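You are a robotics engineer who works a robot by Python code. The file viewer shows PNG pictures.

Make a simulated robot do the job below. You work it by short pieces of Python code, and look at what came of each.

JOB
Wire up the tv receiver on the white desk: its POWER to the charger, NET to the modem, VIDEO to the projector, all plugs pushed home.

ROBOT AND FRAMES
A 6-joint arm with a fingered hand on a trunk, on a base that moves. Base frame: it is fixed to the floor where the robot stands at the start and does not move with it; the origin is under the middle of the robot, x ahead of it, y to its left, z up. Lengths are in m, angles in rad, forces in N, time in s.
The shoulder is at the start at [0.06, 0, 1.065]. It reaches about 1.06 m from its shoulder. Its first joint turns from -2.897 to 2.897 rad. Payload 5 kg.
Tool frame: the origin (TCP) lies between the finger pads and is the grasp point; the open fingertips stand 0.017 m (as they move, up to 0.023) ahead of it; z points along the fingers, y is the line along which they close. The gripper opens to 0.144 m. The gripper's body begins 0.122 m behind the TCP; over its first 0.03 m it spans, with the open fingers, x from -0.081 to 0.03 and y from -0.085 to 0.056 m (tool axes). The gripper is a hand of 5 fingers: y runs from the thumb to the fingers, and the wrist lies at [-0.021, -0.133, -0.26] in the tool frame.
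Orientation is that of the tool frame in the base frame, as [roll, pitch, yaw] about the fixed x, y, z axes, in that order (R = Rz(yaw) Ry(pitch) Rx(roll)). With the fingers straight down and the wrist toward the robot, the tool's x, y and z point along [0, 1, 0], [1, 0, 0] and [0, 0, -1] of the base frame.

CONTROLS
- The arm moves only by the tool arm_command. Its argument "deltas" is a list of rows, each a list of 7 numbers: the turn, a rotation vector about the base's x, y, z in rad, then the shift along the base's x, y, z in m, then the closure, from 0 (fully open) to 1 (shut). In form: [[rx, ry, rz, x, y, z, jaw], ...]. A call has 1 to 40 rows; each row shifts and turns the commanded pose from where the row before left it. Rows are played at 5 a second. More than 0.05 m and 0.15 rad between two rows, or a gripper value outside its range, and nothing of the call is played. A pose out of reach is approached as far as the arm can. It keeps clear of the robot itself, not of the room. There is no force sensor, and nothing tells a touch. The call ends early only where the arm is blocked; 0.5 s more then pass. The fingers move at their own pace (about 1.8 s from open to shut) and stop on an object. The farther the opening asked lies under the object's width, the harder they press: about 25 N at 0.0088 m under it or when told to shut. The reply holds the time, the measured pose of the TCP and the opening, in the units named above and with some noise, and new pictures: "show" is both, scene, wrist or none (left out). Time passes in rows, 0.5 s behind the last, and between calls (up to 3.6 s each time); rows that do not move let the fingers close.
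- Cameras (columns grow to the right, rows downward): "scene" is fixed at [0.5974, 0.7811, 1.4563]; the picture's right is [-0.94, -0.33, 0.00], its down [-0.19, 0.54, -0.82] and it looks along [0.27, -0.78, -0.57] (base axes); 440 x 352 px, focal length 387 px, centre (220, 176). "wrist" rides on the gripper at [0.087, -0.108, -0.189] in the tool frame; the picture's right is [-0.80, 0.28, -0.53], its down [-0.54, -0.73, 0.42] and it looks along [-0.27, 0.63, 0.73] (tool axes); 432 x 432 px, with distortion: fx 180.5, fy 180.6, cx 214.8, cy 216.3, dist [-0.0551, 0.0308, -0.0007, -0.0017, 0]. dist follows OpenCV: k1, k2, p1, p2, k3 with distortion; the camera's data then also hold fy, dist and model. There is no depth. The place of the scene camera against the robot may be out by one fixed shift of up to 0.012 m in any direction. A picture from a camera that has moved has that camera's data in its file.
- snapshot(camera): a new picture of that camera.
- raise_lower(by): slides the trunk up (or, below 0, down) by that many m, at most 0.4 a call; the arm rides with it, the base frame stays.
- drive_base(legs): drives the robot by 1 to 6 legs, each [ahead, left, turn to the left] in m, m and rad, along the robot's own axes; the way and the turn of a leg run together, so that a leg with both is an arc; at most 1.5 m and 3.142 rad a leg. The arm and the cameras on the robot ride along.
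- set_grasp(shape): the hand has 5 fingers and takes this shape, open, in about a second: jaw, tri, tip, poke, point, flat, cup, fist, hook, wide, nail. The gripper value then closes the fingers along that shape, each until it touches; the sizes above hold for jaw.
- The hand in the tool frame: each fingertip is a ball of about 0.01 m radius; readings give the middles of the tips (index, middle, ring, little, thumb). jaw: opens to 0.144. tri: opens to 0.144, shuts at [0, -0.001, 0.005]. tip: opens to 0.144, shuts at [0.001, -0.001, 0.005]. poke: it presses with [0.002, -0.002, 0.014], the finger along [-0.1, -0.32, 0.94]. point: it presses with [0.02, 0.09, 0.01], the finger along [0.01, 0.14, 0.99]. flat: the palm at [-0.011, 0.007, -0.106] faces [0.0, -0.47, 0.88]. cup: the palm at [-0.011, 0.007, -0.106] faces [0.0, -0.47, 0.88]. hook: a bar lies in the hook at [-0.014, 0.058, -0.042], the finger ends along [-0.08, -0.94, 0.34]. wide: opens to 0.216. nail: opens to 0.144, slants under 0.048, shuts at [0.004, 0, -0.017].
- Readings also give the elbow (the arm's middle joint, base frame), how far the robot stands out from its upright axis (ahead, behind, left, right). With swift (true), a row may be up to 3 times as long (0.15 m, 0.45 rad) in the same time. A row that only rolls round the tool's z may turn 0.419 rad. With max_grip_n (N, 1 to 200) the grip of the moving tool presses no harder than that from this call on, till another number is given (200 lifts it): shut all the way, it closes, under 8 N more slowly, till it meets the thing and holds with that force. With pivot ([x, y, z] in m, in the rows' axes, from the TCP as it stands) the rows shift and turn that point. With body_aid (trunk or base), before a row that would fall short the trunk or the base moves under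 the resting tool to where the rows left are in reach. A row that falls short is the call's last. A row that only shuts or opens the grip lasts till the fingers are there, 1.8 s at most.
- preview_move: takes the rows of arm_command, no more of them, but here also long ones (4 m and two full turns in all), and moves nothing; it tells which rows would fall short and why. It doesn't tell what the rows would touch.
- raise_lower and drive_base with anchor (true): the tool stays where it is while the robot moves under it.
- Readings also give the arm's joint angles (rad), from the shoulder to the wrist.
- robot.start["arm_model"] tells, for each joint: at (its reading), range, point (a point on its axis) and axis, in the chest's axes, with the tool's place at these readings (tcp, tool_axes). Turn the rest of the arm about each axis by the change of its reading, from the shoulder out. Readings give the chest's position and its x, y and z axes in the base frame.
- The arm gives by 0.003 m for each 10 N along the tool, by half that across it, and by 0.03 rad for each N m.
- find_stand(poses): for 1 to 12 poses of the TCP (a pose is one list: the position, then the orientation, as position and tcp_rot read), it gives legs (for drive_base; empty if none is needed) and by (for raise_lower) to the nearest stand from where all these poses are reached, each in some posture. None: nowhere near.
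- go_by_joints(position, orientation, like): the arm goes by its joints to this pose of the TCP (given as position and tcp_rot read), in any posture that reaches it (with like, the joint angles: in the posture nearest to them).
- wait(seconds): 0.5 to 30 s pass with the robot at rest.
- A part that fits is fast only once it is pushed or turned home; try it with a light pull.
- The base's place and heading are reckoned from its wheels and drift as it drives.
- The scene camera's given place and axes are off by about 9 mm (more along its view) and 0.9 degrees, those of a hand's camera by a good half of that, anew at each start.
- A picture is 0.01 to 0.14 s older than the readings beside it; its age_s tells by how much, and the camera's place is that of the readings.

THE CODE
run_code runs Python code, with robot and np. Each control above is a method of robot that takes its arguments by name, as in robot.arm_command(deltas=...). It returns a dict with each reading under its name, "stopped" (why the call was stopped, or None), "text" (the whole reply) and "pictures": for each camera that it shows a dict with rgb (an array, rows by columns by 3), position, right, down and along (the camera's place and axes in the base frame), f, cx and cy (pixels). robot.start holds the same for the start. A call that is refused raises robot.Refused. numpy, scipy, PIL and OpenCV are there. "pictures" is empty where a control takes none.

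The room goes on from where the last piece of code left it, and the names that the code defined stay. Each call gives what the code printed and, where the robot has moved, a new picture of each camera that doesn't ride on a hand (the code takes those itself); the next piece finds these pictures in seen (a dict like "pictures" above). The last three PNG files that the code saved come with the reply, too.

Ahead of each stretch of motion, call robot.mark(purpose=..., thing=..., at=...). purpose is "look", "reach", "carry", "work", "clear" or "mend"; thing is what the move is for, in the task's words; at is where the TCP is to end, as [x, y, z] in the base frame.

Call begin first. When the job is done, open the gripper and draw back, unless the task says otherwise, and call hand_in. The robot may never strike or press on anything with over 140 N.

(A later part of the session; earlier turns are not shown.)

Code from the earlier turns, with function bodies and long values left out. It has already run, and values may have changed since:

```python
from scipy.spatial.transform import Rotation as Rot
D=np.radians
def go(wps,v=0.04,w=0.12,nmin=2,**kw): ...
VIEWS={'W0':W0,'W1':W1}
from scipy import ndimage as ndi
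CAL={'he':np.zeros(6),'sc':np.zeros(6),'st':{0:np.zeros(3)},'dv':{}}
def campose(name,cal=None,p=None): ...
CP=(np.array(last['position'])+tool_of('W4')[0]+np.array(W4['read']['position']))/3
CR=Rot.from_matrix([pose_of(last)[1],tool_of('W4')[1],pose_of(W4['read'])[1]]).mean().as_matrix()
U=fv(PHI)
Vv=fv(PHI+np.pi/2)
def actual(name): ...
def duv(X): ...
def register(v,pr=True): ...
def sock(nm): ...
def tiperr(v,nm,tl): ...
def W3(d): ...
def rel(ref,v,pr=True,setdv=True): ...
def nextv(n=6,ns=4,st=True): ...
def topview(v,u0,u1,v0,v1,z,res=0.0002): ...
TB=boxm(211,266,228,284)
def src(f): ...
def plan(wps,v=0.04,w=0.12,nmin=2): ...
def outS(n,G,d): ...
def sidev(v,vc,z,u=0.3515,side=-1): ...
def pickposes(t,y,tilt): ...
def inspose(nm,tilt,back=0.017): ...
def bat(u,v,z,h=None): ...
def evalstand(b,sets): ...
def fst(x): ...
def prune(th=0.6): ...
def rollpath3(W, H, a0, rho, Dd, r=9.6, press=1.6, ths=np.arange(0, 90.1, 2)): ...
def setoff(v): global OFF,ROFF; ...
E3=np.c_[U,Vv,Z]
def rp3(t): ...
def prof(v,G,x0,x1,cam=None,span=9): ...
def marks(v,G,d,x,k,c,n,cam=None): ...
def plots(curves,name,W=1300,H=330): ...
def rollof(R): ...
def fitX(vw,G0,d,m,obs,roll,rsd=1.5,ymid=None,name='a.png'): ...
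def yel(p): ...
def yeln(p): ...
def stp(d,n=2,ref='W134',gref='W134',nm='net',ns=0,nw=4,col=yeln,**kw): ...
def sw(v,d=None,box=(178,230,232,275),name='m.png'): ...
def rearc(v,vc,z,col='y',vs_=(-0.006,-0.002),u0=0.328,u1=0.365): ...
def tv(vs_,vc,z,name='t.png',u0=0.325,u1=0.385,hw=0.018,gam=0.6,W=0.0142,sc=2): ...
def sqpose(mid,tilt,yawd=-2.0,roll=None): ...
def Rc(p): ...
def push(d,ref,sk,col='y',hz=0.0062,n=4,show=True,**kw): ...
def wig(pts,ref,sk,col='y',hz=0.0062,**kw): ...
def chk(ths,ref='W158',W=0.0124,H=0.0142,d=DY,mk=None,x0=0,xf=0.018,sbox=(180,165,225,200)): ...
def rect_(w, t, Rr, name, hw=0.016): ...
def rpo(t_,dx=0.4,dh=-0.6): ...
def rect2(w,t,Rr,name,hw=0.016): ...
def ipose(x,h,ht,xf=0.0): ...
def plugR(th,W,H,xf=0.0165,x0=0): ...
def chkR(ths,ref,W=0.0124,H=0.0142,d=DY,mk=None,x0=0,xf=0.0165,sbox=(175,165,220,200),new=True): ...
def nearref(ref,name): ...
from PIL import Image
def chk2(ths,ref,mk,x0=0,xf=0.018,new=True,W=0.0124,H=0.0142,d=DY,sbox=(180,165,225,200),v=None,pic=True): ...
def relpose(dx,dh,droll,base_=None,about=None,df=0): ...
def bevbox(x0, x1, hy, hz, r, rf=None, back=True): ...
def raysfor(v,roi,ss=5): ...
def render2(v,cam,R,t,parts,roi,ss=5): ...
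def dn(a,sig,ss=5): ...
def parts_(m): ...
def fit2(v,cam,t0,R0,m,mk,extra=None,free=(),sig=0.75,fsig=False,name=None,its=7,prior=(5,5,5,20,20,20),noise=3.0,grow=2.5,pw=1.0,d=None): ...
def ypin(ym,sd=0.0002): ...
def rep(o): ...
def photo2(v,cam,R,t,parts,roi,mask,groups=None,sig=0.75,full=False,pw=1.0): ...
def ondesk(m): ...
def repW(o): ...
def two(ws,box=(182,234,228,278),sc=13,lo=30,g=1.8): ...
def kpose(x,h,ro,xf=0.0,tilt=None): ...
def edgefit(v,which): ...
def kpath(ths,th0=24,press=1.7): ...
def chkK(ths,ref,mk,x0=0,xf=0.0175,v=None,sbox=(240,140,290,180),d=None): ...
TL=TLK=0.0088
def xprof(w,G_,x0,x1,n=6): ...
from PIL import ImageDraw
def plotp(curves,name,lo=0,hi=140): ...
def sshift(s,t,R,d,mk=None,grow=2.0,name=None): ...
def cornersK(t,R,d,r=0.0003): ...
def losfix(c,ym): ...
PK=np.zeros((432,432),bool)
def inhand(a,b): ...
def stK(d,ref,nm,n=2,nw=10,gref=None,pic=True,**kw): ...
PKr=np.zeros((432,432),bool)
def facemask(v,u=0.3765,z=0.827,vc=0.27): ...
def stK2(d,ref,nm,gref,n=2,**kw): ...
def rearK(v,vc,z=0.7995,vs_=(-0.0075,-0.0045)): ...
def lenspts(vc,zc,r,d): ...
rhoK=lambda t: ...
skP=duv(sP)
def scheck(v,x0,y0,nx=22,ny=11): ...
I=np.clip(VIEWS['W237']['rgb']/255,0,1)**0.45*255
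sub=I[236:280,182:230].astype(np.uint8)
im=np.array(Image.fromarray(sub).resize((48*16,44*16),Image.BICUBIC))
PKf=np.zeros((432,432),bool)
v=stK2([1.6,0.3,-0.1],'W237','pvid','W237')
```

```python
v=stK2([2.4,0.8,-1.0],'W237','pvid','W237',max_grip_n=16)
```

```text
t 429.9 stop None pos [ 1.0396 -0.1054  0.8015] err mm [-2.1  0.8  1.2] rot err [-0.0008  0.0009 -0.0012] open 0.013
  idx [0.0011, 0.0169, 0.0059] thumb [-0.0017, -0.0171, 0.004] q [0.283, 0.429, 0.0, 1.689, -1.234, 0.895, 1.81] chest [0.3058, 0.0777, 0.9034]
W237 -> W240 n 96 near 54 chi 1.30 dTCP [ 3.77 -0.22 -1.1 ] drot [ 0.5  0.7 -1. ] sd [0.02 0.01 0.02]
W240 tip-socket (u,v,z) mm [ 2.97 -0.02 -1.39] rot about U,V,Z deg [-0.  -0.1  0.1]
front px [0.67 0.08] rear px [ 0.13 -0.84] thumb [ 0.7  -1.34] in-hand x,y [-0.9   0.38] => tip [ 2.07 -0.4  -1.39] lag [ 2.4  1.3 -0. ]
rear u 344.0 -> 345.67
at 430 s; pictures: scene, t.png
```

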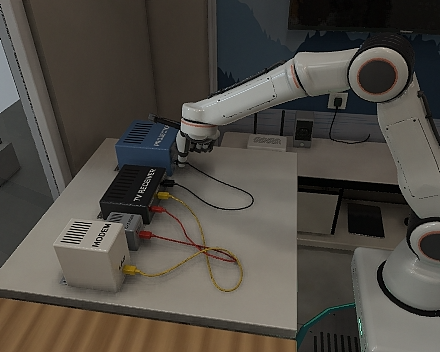

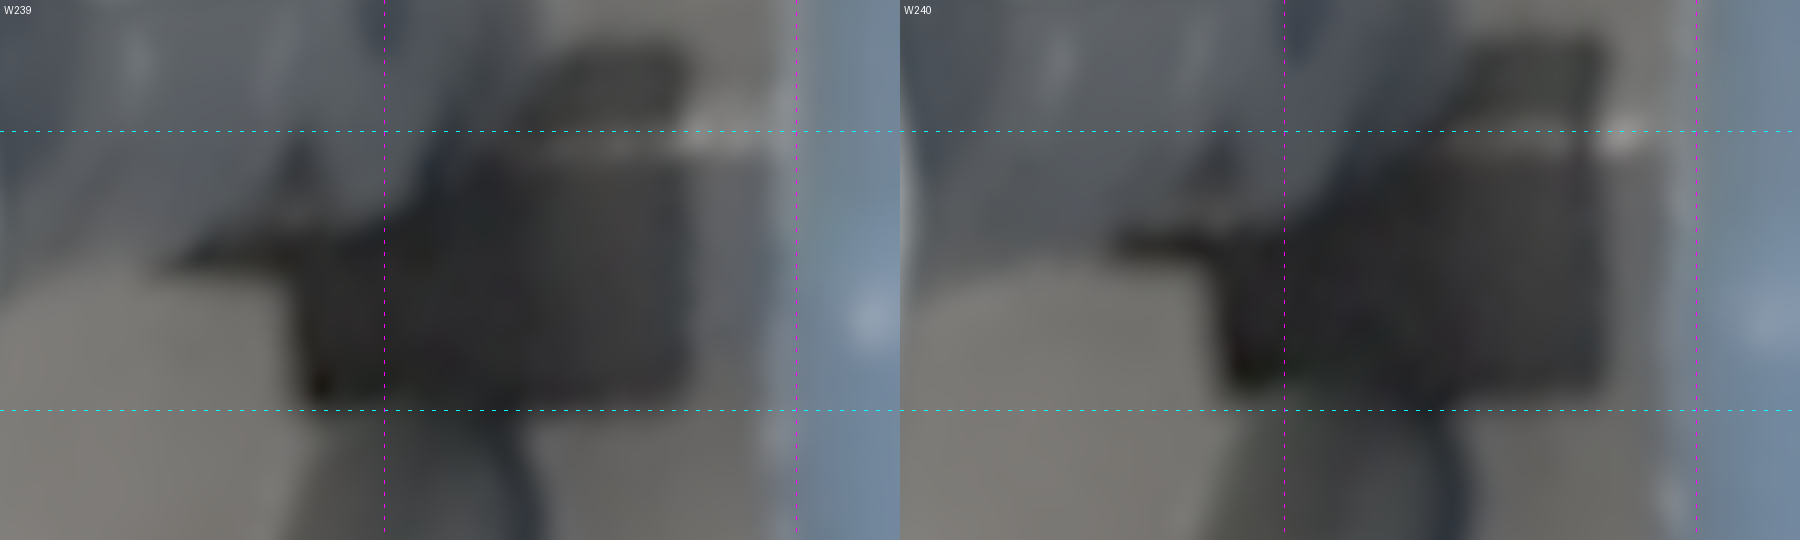

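```python
v=stK2([3.0,0.1,0.2],'W237','pvid','W237',max_grip_n=20)
```

```text
t 430.5 stop None pos [ 1.041  -0.1061  0.8011] err mm [-3.6 -0.5  0.6] rot err [-0.0008  0.0009  0.0008] open 0.012
  idx [0.0011, 0.0167, 0.0053] thumb [-0.0022, -0.0164, 0.0041] q [0.281, 0.435, 0.0, 1.682, -1.23, 0.899, 1.803] chest [0.3057, 0.0778, 0.9034]
W237 -> W241 n 95 near 58 chi 1.59 dTCP [ 5.8  -0.15 -0.6 ] drot [0.5 1.3 0.7] sd [0.04 0.02 0.03]
W241 tip-socket (u,v,z) mm [ 5.    0.1  -0.91] rot about U,V,Z deg [-0.  -0.1  0.2]
front px [1.48 0.46] rear px [ 0.86 -0.46] thumb [ 1.24 -1.32] in-hand x,y [-2.12  0.49] => tip [ 2.88 -0.39 -0.91] lag [ 3.4  1.4 -0.3]
rear u 345.67 -> 346.55
at 431 s; pictures: scene, t.png
```

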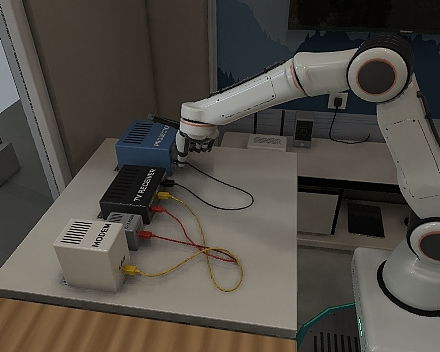

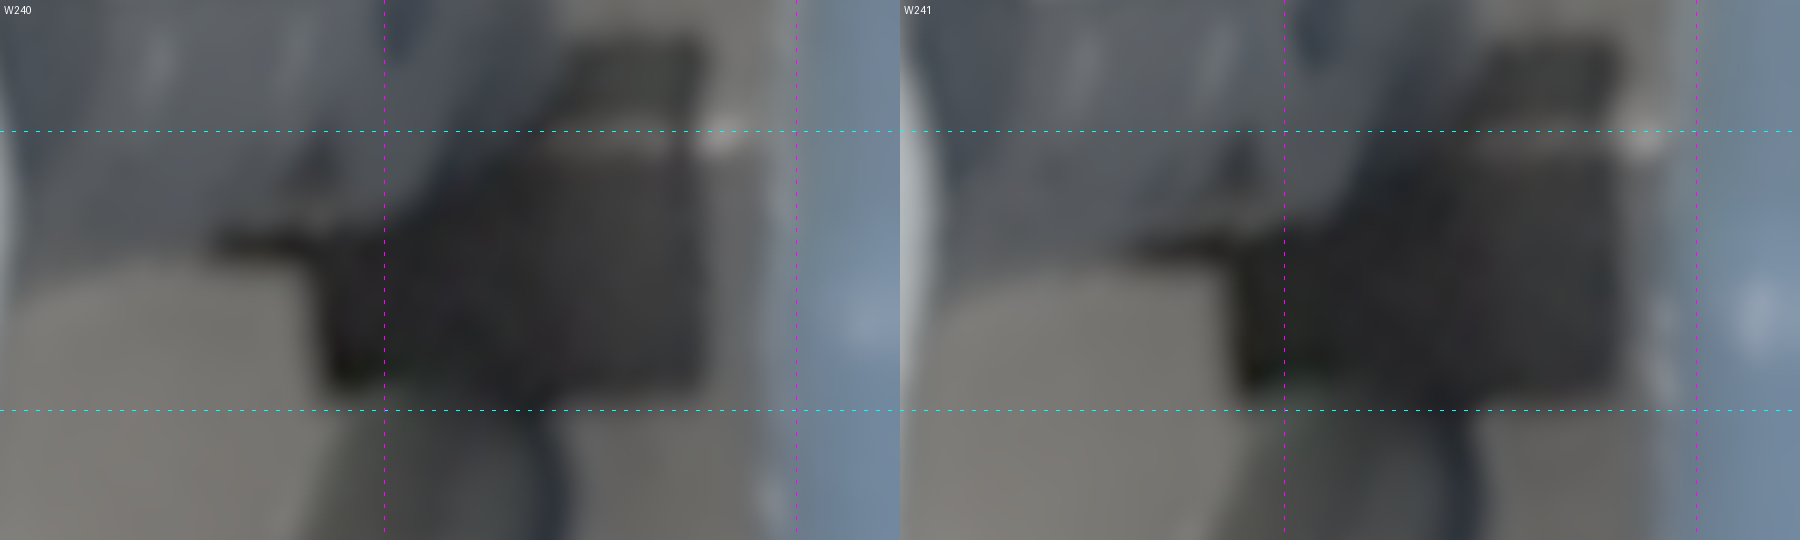

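```python
skV=duv(sock('vid'))
for i in range(200,232):
    w='W%d'%i
    if w in VIEWS and w in CAL['dv']:
        P,R=actual(w);p=duv(P)
        if abs(p[1]-skV[1])<0.01 and p[0]>0.33 and p[2]<0.81: print(w,(p*1000).round(1),rearK(w,skV[1]))
for w in ('W237','W238','W239','W240','W241'):
    P,R=actual(w);print(w,(duv(P)*1000).round(1),rearK(w,skP[1]))
```

```text
W215 [341.8 272.8 806.1] 339.64
W216 [347.7 272.8 803.6] 340.2
W217 [349.7 273.1 804. ] 341.94
W218 [351.6 273.1 803.8] 343.26
W219 [351.6 273.1 803.8] 343.24
W220 [352.5 273.6 803.9] 344.03
W221 [353.5 273.6 802.7] 344.85
W222 [355.2 273.6 803.8] 345.76
W223 [355.6 273.7 802.7] 346.48
W224 [358.4 273.8 803. ] 350.02
W225 [359.1 273.8 802.9] 350.48
W226 [360.1 274.5 802.4] 350.86
W227 [358.9 274.  802.1] 350.92
W228 [358.2 274.7 802.4] 350.64
W237 [347.2 160.7 802.2] 341.5
W238 [348.7 160.1 802.6] 342.98
W239 [350.1 160.4 803. ] 343.98
W240 [350.9 160.5 801.1] 345.65
W241 [353.  160.5 801.6] 346.53
at 431 s; pictures: none, as the robot has not moved
```

```python
v=stK2([3.0,0,0],'W237','pvid','W237')
```

```text
t 431.4 stop None pos [ 1.0441 -0.107   0.8009] err mm [-3.5 -2.   0.4] rot err [-0.0008  0.0009 -0.0012] open 0.0121
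  idx [0.0027, 0.0172, 0.0067] thumb [-0.0022, -0.0164, 0.0041] q [0.279, 0.443, 0.0, 1.669, -1.23, 0.906, 1.799] chest [0.3054, 0.0776, 0.9034]
W237 -> W242 n 65 near 29 chi 1.86 dTCP [10.18 -0.55 -0.85] drot [-0.1  1.4 -0.2] sd [0.08 0.05 0.06]
W242 tip-socket (u,v,z) mm [ 9.37 -0.33 -1.17] rot about U,V,Z deg [-0.1 -0.   0.1]
front px [2.37 1.  ] rear px [ 0.61 -1.66] thumb [ 1.4  -1.55] in-hand x,y [-3.52  0.46] => tip [ 5.85 -0.79 -1.17] lag [ 2.   1.8 -0. ]
rear u 346.55 -> 351.25
at 431 s; pictures: scene, t.png
```

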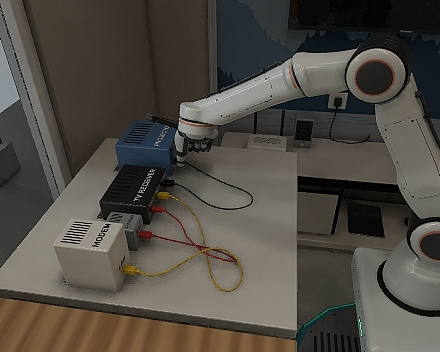

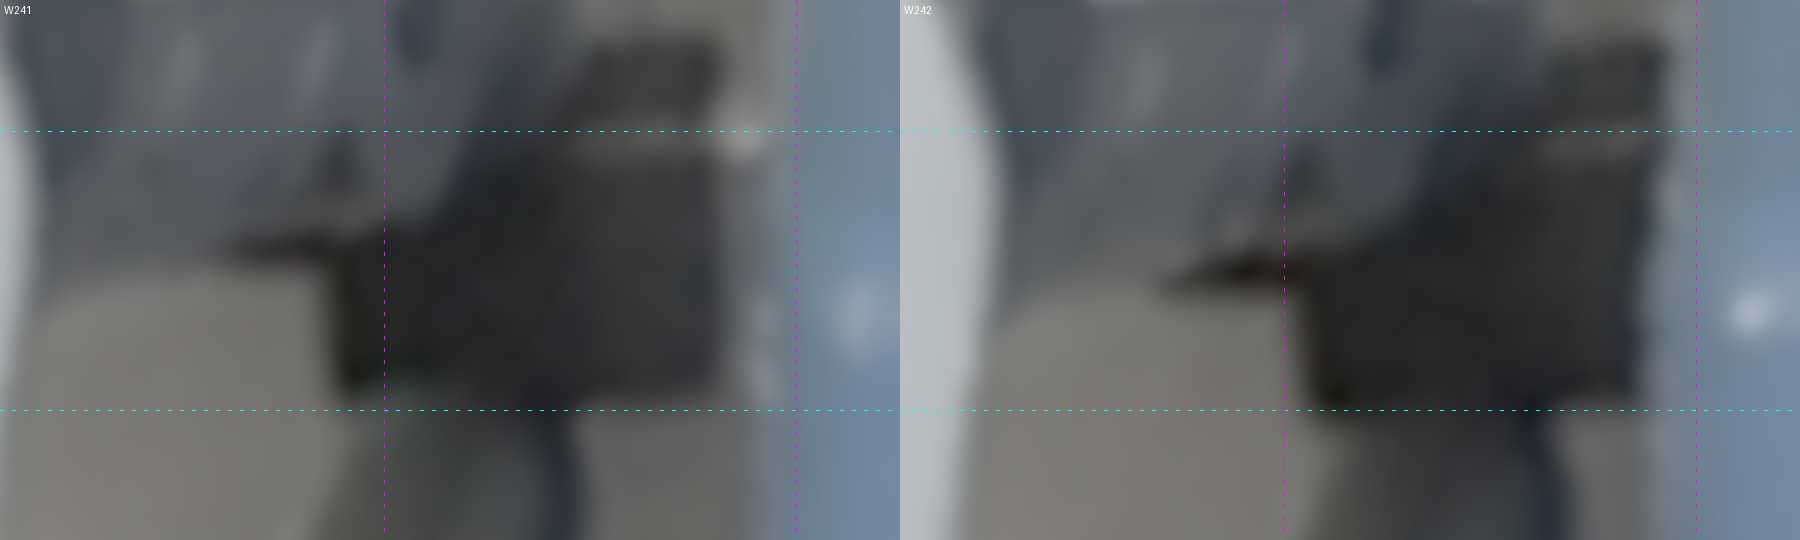

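```python
rel('W241','W242');rel('W237','W242');print(rearK('W242',skP[1]))
v=stK2([2.2,0.5,-0.1],'W237','pvid','W237',nw=14);rel('W237',v);print(rearK(v,skP[1]))
```

```text
W241 -> W242 n 98 near 56 chi 1.27 dTCP [ 3.38 -0.81  0.02] drot [-0.8 -0.5 -0.9] sd [0.03 0.01 0.03]
W237 -> W242 n 104 near 68 chi 2.09 dTCP [ 9.21 -0.97 -0.64] drot [-0.2  0.8  0. ] sd [0.04 0.02 0.03]
350.16
t 432.3 stop None pos [ 1.0461 -0.1056  0.8027] err mm [-3.6 -1.5  2.3] rot err [-0.0017  0.0007 -0.0045] open 0.0123
  idx [0.0027, 0.0172, 0.0067] thumb [-0.0014, -0.0162, 0.0038] q [0.278, 0.445, 0.0, 1.665, -1.23, 0.911, 1.798] chest [0.3054, 0.0777, 0.9034]
W237 -> W243 n 105 near 69 chi 2.10 dTCP [ 9.5  -0.02  0.  ] drot [-1.2  1.2 -2.3] sd [0.04 0.02 0.03]
W243 tip-socket (u,v,z) mm [ 8.7   0.13 -0.31] rot about U,V,Z deg [-0.1 -0.1  0. ]
front px [3.07 0.98] rear px [ 0.61 -1.47] thumb [ 0.93 -1.82] in-hand x,y [-4.41  0.99] => tip [ 4.29 -0.86 -0.31] lag [ 4.9  1.7 -1. ]
rear u 350.18 -> 350.37
W237 -> W243 n 105 near 69 chi 2.10 dTCP [ 9.5  -0.02  0.  ] drot [-1.2  1.2 -2.3] sd [0.04 0.02 0.03]
350.36
at 432 s; pictures: scene, t.png
```

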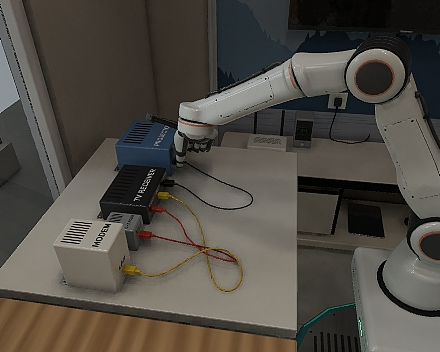

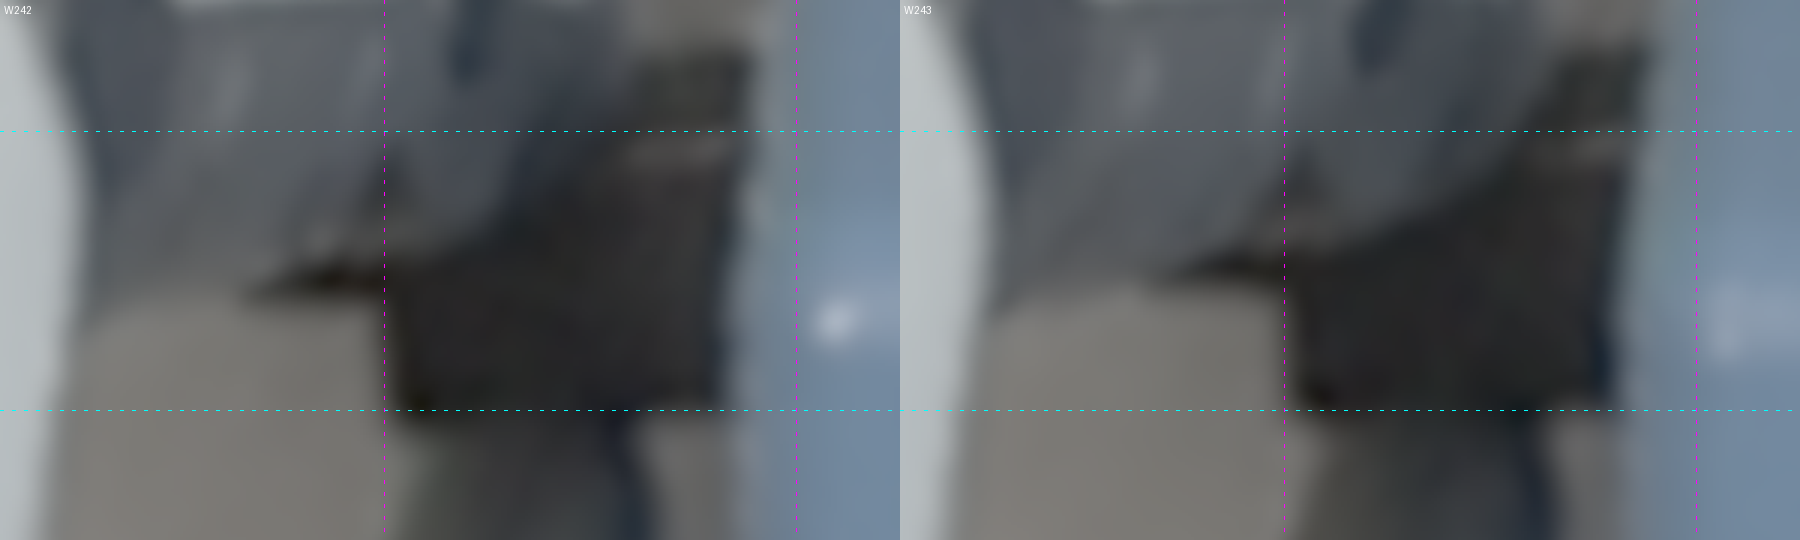

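```python
def rearprof(v,vc,z=0.7995,vs_=(-0.0075,-0.0045)):
    I,us,vs=topview(v,0.346,0.356,vc-0.016,vc+0.016,z);pr=I.mean(2)[(vs-vc>vs_[0])&(vs-vc<vs_[1])].mean(0);return us,pr
dvs=CAL['dv']['W243'].copy()
register('W243');print('abs',rearK('W243',skP[1]),[rearK('W243',skP[1],vs_=(a,a+0.002)) for a in (-0.0085,-0.007,-0.0055,-0.004)])
for w in ('W225','W226','W227','W228'): print(w,[rearK(w,skV[1],vs_=(a,a+0.002)) for a in (-0.0085,-0.007,-0.0055,-0.004)])
# K1 as seen now
ims=[]
for w,vc in (('W226',skV[1]),('W243',skP[1]),('W243',skV[1]),('W237',skV[1])):
    I,us,vs=topview(w,0.335,0.385,vc-0.018,vc+0.018,0.7995)
    im=Image.fromarray((np.clip(I/255,0,1)**0.45*255).astype(np.uint8)).resize((I.shape[1]*3,I.shape[0]*3),Image.BICUBIC);d=ImageDraw.Draw(im)
    for uu in (0.3505,0.378):
        x=(np.interp(uu,us,np.arange(len(us)))+0.5)*3
        for y in range(0,im.height,12): d.line([x,y,x,y+3],fill=(255,0,255))
    ims.append(np.array(im))
Image.fromarray(np.vstack([np.hstack(ims[:2]),np.hstack(ims[2:])])).save('a.png')
print('K1 in W243',rearK('W243',skV[1]),'W237',rearK('W237',skV[1]),'W235',rearK('W235',skV[1]))
```

```text
W243 n 12 rms 0.016 dv [ 0.7  1.  -1.7  0.   0.4 -0.9] TCP [ 1.0473 -0.113   0.8024] vs cmd [-2.4 -8.8  1.9] [-0.0024  0.0033 -0.0136]
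abs 350.27 [350.39, 350.26, 350.18, 350.11]
W225 [350.44, 350.44, 350.48, 350.41]
W226 [350.92, 350.86, 350.72, 350.71]
W227 [351.19, 350.91, 350.65, 350.66]
W228 [350.73, 350.59, 350.61, 350.67]
Traceback (most recent call last):
  File "code493", line 15, in <module>
    Image.fromarray(np.vstack([np.hstack(ims[:2]),np.hstack(ims[2:])])).save('a.png')
                               ~~~~~~~~~^^^^^^^^^
ValueError: all the input array dimensions except for the concatenation axis must match exactly, but along dimension 0, the array at index 0 has size 543 and the array at index 1 has size 540
at 432 s; pictures: none, as the robot has not moved
```

```python
ims=[i[:540,:750] for i in ims]
Image.fromarray(np.vstack([np.hstack(ims[:2]),np.hstack(ims[2:])])).save('a.png')
print('K1 in W243',rearK('W243',skV[1]),'W237',rearK('W237',skV[1]),'W235',rearK('W235',skV[1]))
```

```text
K1 in W243 350.4 W237 350.44 W235 350.33
at 432 s; pictures: a.png
```

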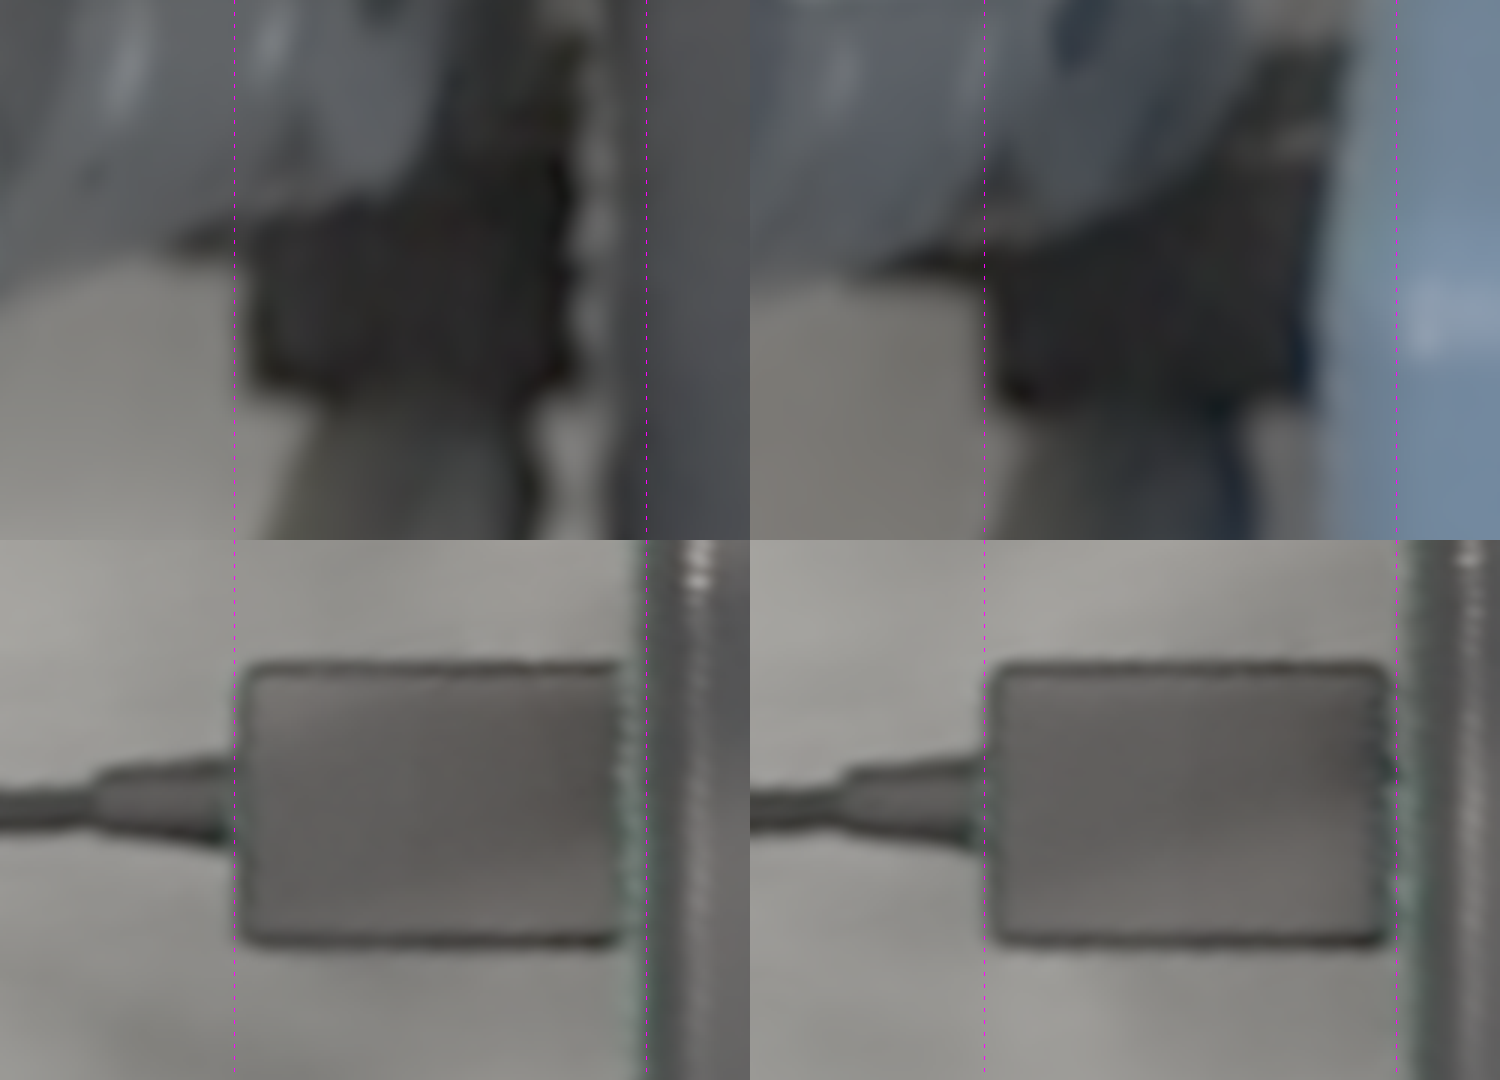

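```python
CAL['dv']['W243']=dvs
v=stK2([1.3,0.7,-1.0],'W243','pvid','W237',nw=14);print([rearK(v,skP[1],vs_=(a,a+0.002)) for a in (-0.0085,-0.007,-0.0055,-0.004)],'K1',rearK(v,skV[1]))
```

```text
t 432.9 stop None pos [ 1.0465 -0.1033  0.8005] err mm [-4.3 -0.1  1.1] rot err [-0.0017  0.0007 -0.0045] open 0.013
  idx [0.0002, 0.0175, 0.0073] thumb [-0.0014, -0.0162, 0.0038] q [0.276, 0.449, 0.0, 1.66, -1.23, 0.915, 1.798] chest [0.3051, 0.0778, 0.903]
W243 -> W244 n 99 near 58 chi 0.90 dTCP [ 1.15  1.12 -0.26] drot [0.3 0.6 0.2] sd [0.02 0.01 0.02]
W244 tip-socket (u,v,z) mm [ 9.82  1.31 -0.6 ] rot about U,V,Z deg [-0.1 -0.   0. ]
front px [5.29 0.99] rear px [ 1.23 -0.66] thumb [ 0.63 -1.82] in-hand x,y [-7.26  2.57] => tip [ 2.56 -1.26 -0.6 ] lag [14.6  1.3 -1.7]
rear u 350.34 -> 350.71
[350.9, 350.68, 350.66, 350.65] K1 350.12
at 433 s; pictures: scene, t.png
```

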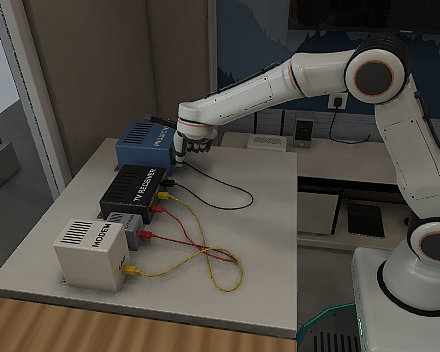

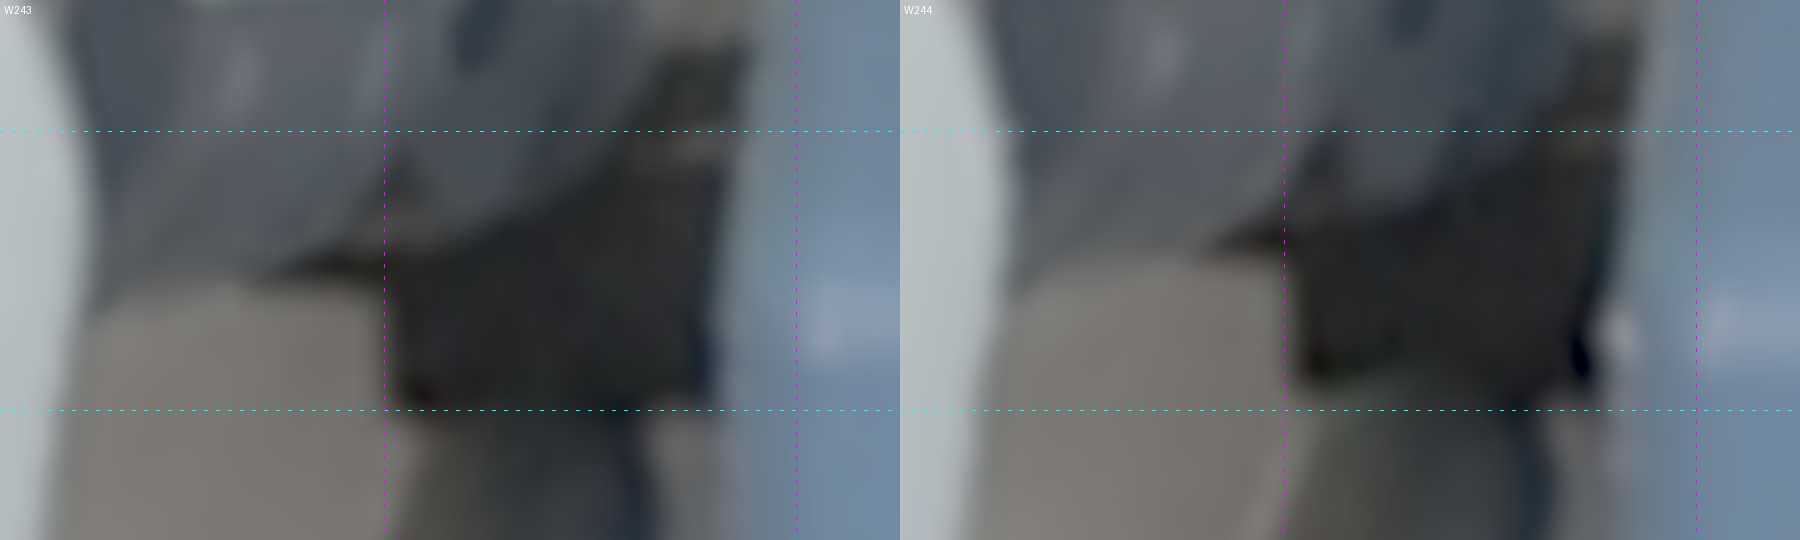

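```python
mid=np.array([0.001,0,0.0045])
R1=Rot.from_rotvec(-D(9)*Vv).as_matrix()@CR
P1=CP+CR@mid-R1@mid+W3(np.array([-0.0048,-0.0008,0.0002]))
print('tool z',(R1[:,2]@E3).round(3),(CR[:,2]@E3).round(3))
rows=plan([(P1,R1,1.0)],0.006,0.12,4);print(len(rows))
pv=robot.preview_move(deltas=[list(map(float,r_)) for r_ in rows]);print(pv['text'][:300])
```

```text
tool z [ 0.446 -0.098 -0.89 ] [ 0.301 -0.098 -0.949]
4
every row is in reach
fingertips at the last pose, as now bent (base frame): [[1.053, -0.12, 0.796], [0.996, -0.101, 0.868], [0.972, -0.103, 0.865], [0.954, -0.105, 0.864], [1.045, -0.088, 0.793]]
at 433 s; pictures: scene
```

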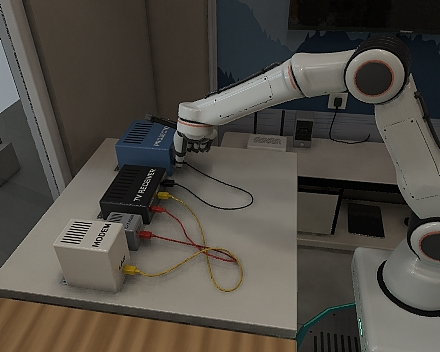

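```python
robot.mark(purpose='work',thing='ease off the video plug in the projector for the pull check',at=[float(x) for x in P1])
r=go([(P1,R1,1.0)],v=0.006,w=0.12,nmin=4,max_grip_n=10)
v=nextv(16,8);register(v);print(v,rearK(v,skP[1]),'K1',rearK(v,skV[1]))
tv(['W244',v],skP[1],0.7995,W=0.0186,gam=0.45,sc=3)
```

```text
t 434.1 stop None pos [ 1.0445 -0.1035  0.8008] err mm [-1.2  1.5  1.6] rot err [-0.0026  0.0005 -0.0007] open 0.0124
  idx [0.0016, 0.0184, 0.0067] thumb [0.0005, -0.0171, 0.0037] q [0.295, 0.382, 0.0, 1.81, -1.377, 0.737, 2.138] chest [0.3065, 0.0771, 0.9036]
W245 n 12 rms 0.017 dv [-0.6  1.3 -0.6 -0.  -0.4  0.2] TCP [ 1.0464 -0.1118  0.8011] vs cmd [ 0.7 -6.9  1.9] [-0.0035  0.0019 -0.0106]
W245 350.2 K1 350.28
at 434 s; pictures: scene, t.png
```

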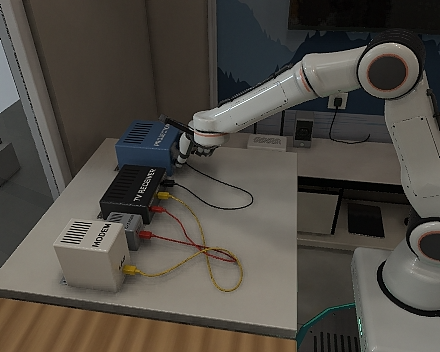

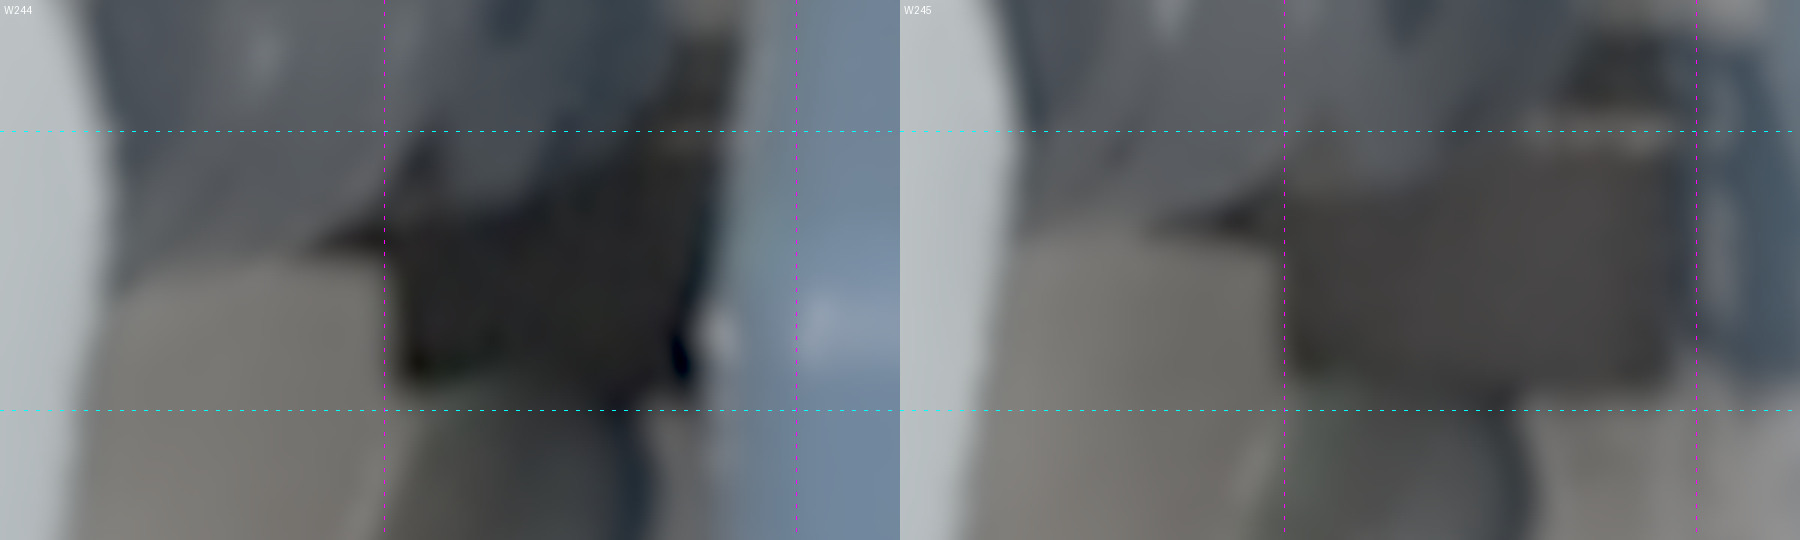

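```python
robot.mark(purpose='work',thing='light pull on the video plug in the projector',at=[float(x) for x in CP-U*0.0036])
CPREF=CP.copy()
v=stK2([-3.6,-0.7,0],'W245','pvid','W245',nw=14);print('K1',rearK(v,skV[1]))
```

```text
t 434.9 stop None pos [ 1.0432 -0.1056  0.7998] err mm [1.  0.7 0.6] rot err [-0.0024 -0.0005  0.0013] open 0.0117
  idx [0.0015, 0.0173, 0.0066] thumb [0.0024, -0.0169, 0.0033] q [0.297, 0.38, 0.0, 1.817, -1.381, 0.73, 2.145] chest [0.3066, 0.0772, 0.9036]
W245 -> W246 n 109 near 72 chi 1.17 dTCP [-1.31 -0.28 -0.9 ] drot [ 1.1 -0.7  1.8] sd [0.03 0.01 0.03]
W246 tip-socket (u,v,z) mm [7.67 1.43 2.44] rot about U,V,Z deg [-0.2 -9.1  0.1]
front px [-0.24 -0.06] rear px [-0.62  0.29] thumb [-0.28 -0.27] in-hand x,y [ 0.34 -0.1 ] => tip [8.01 1.53 2.44] lag [-2.3 -0.4  0.9]
rear u 350.22 -> 349.9
K1 350.32
at 435 s; pictures: scene, t.png
```

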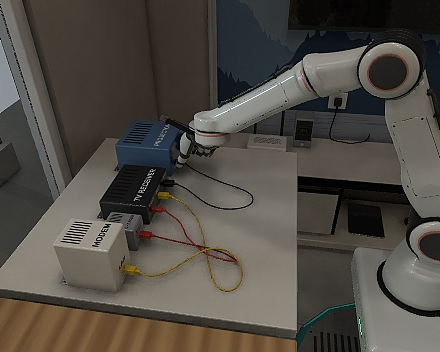

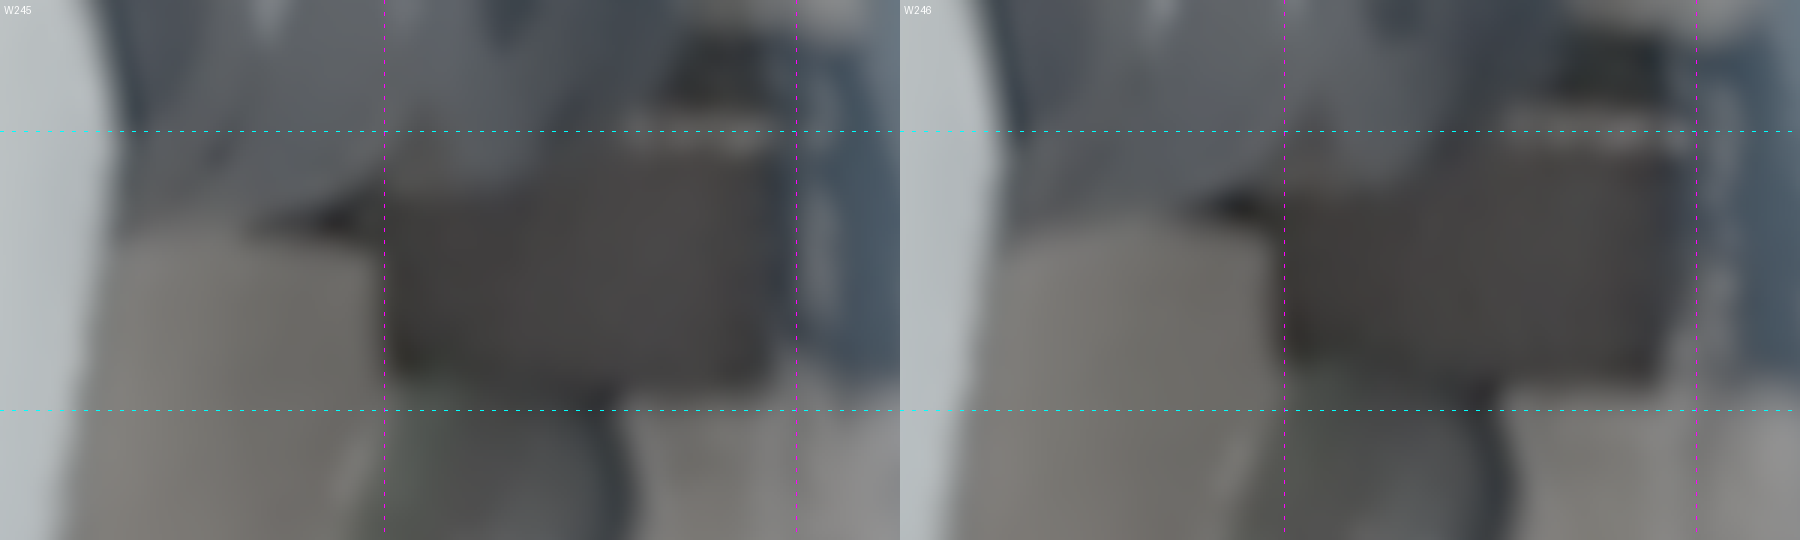

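```python
def tvs(pairs,z=0.7995,gam=0.45,u0=0.340,u1=0.390,name='a.png',c=2):
    ims=[]
    for w,vc in pairs:
        I,us,vs=topview(w,u0,u1,vc-0.018,vc+0.018,z)
        im=Image.fromarray((np.clip(I/255,0,1)**gam*255).astype(np.uint8)).resize((I.shape[1]*3,I.shape[0]*3),Image.BICUBIC);d=ImageDraw.Draw(im)
        for uu in (0.3505,0.378):
            x=(np.interp(uu,us,np.arange(len(us)))+0.5)*3
            for y in range(0,im.height,12): d.line([x,y,x,y+3],fill=(255,0,255))
        for vv in (vc-0.0093,vc+0.0093):
            y=(np.interp(vv,np.sort(vs),np.arange(len(vs))[np.argsort(vs)])+0.5)*3
            for x in range(0,im.width,12): d.line([x,y,x+3,y],fill=(0,255,255))
        d.text((4,4),w+' %.3f'%vc,fill=(255,255,255));ims.append(np.array(im)[:540,:750])
    Image.fromarray(np.vstack([np.hstack(ims[i:i+c]) for i in range(0,len(ims),c)])).save(name)
tvs([('W227',skV[1]),('W228',skV[1]),('W245',skP[1]),('W246',skP[1])])
for w in ('W227','W228','W245','W246'): print(w,duv(campose(w)[1]).round(3))
```

```text
W227 [0.366 0.405 0.995]
W228 [0.365 0.406 0.996]
W245 [0.357 0.289 0.997]
W246 [0.355 0.289 0.996]
at 435 s; pictures: a.png
```

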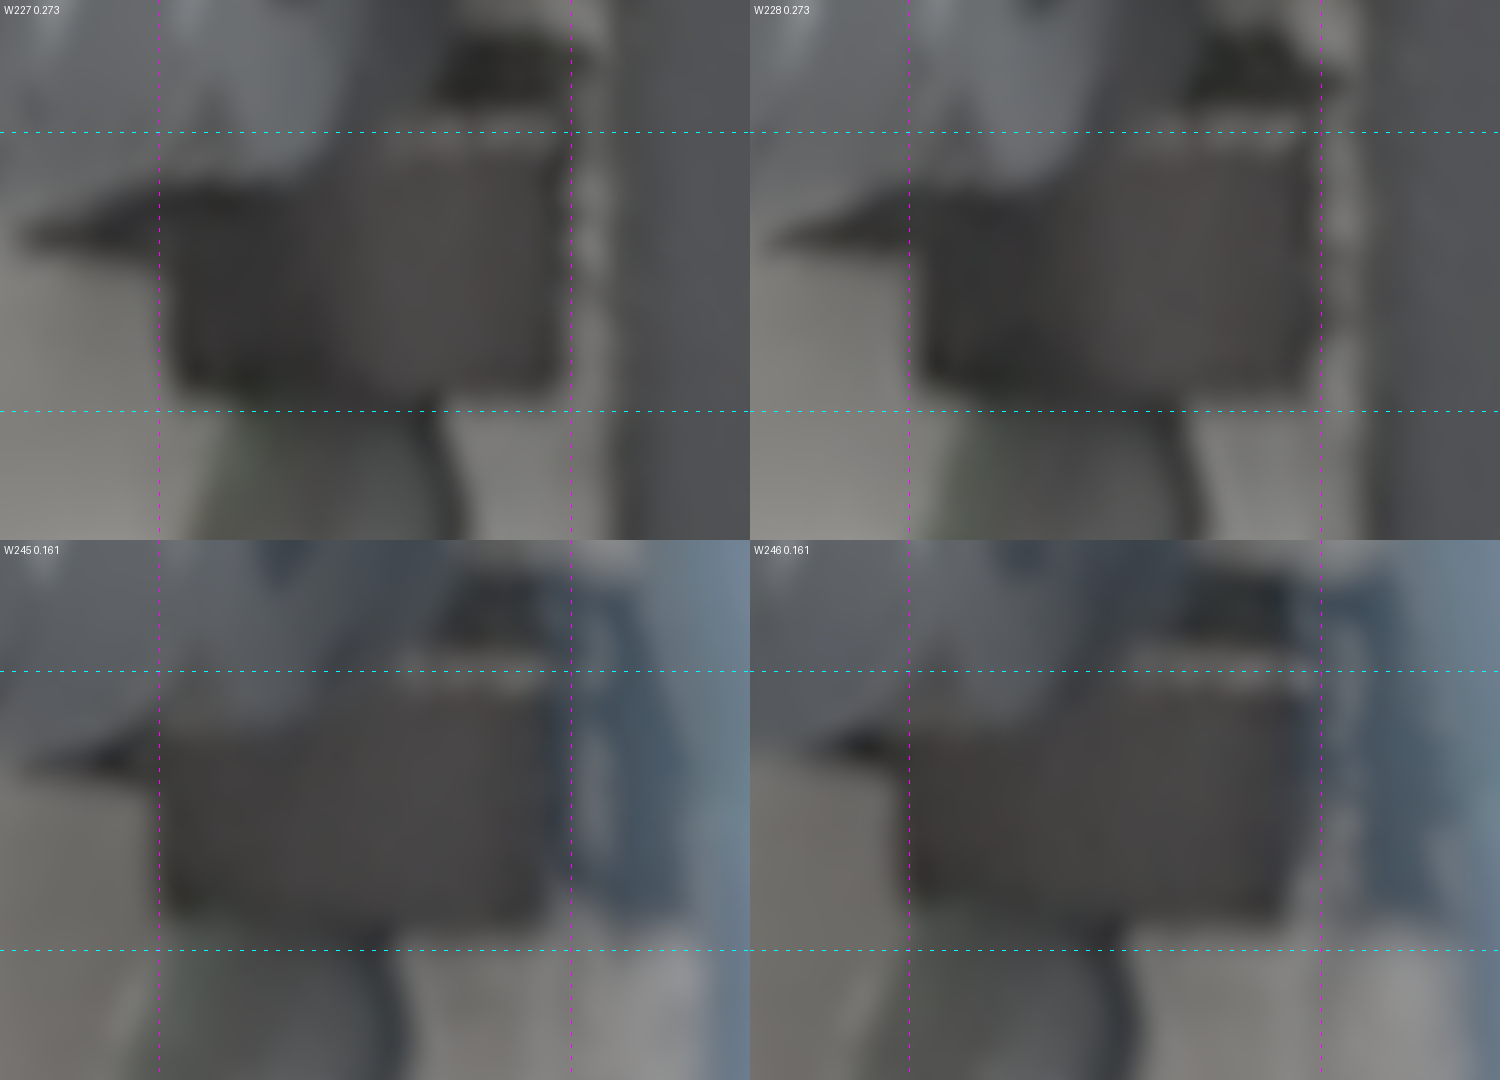

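```python
robot.mark(purpose='work',thing='press the video plug home in the projector',at=[float(x) for x in CP+U*0.0078])
v=stK2([7.8,0.2,0.6],'W245','pvid','W245',n=4,nw=16,max_grip_n=20);print('K1',rearK(v,skV[1]))
tvs([('W227',skV[1]),('W245',skP[1]),('W246',skP[1]),(v,skP[1])])
```

```text
t 436.0 stop None pos [ 1.0452 -0.1041  0.8006] err mm [-4.7  0.6  0.8] rot err [-0.0017  0.0048 -0.0068] open 0.0129
  idx [0.0022, 0.0172, 0.0063] thumb [0.0003, -0.0174, 0.004] q [0.295, 0.391, 0.0, 1.798, -1.363, 0.744, 2.122] chest [0.3062, 0.0768, 0.9029]
W245 -> W247 n 94 near 61 chi 1.16 dTCP [ 0.31 -1.32 -0.23] drot [ 3.6  3.6 -5.1] sd [0.03 0.02 0.03]
W247 tip-socket (u,v,z) mm [9.28 0.2  2.98] rot about U,V,Z deg [-0.1 -8.8 -0.3]
front px [1.38 0.25] rear px [ 0.02 -0.26] thumb [0.54 0.28] in-hand x,y [-1.89  0.68] => tip [ 7.39 -0.48  2.98] lag [3.9 0.8 0.8]
rear u 349.9 -> 350.44
K1 350.32
at 436 s; pictures: scene, t.png, a.png
```

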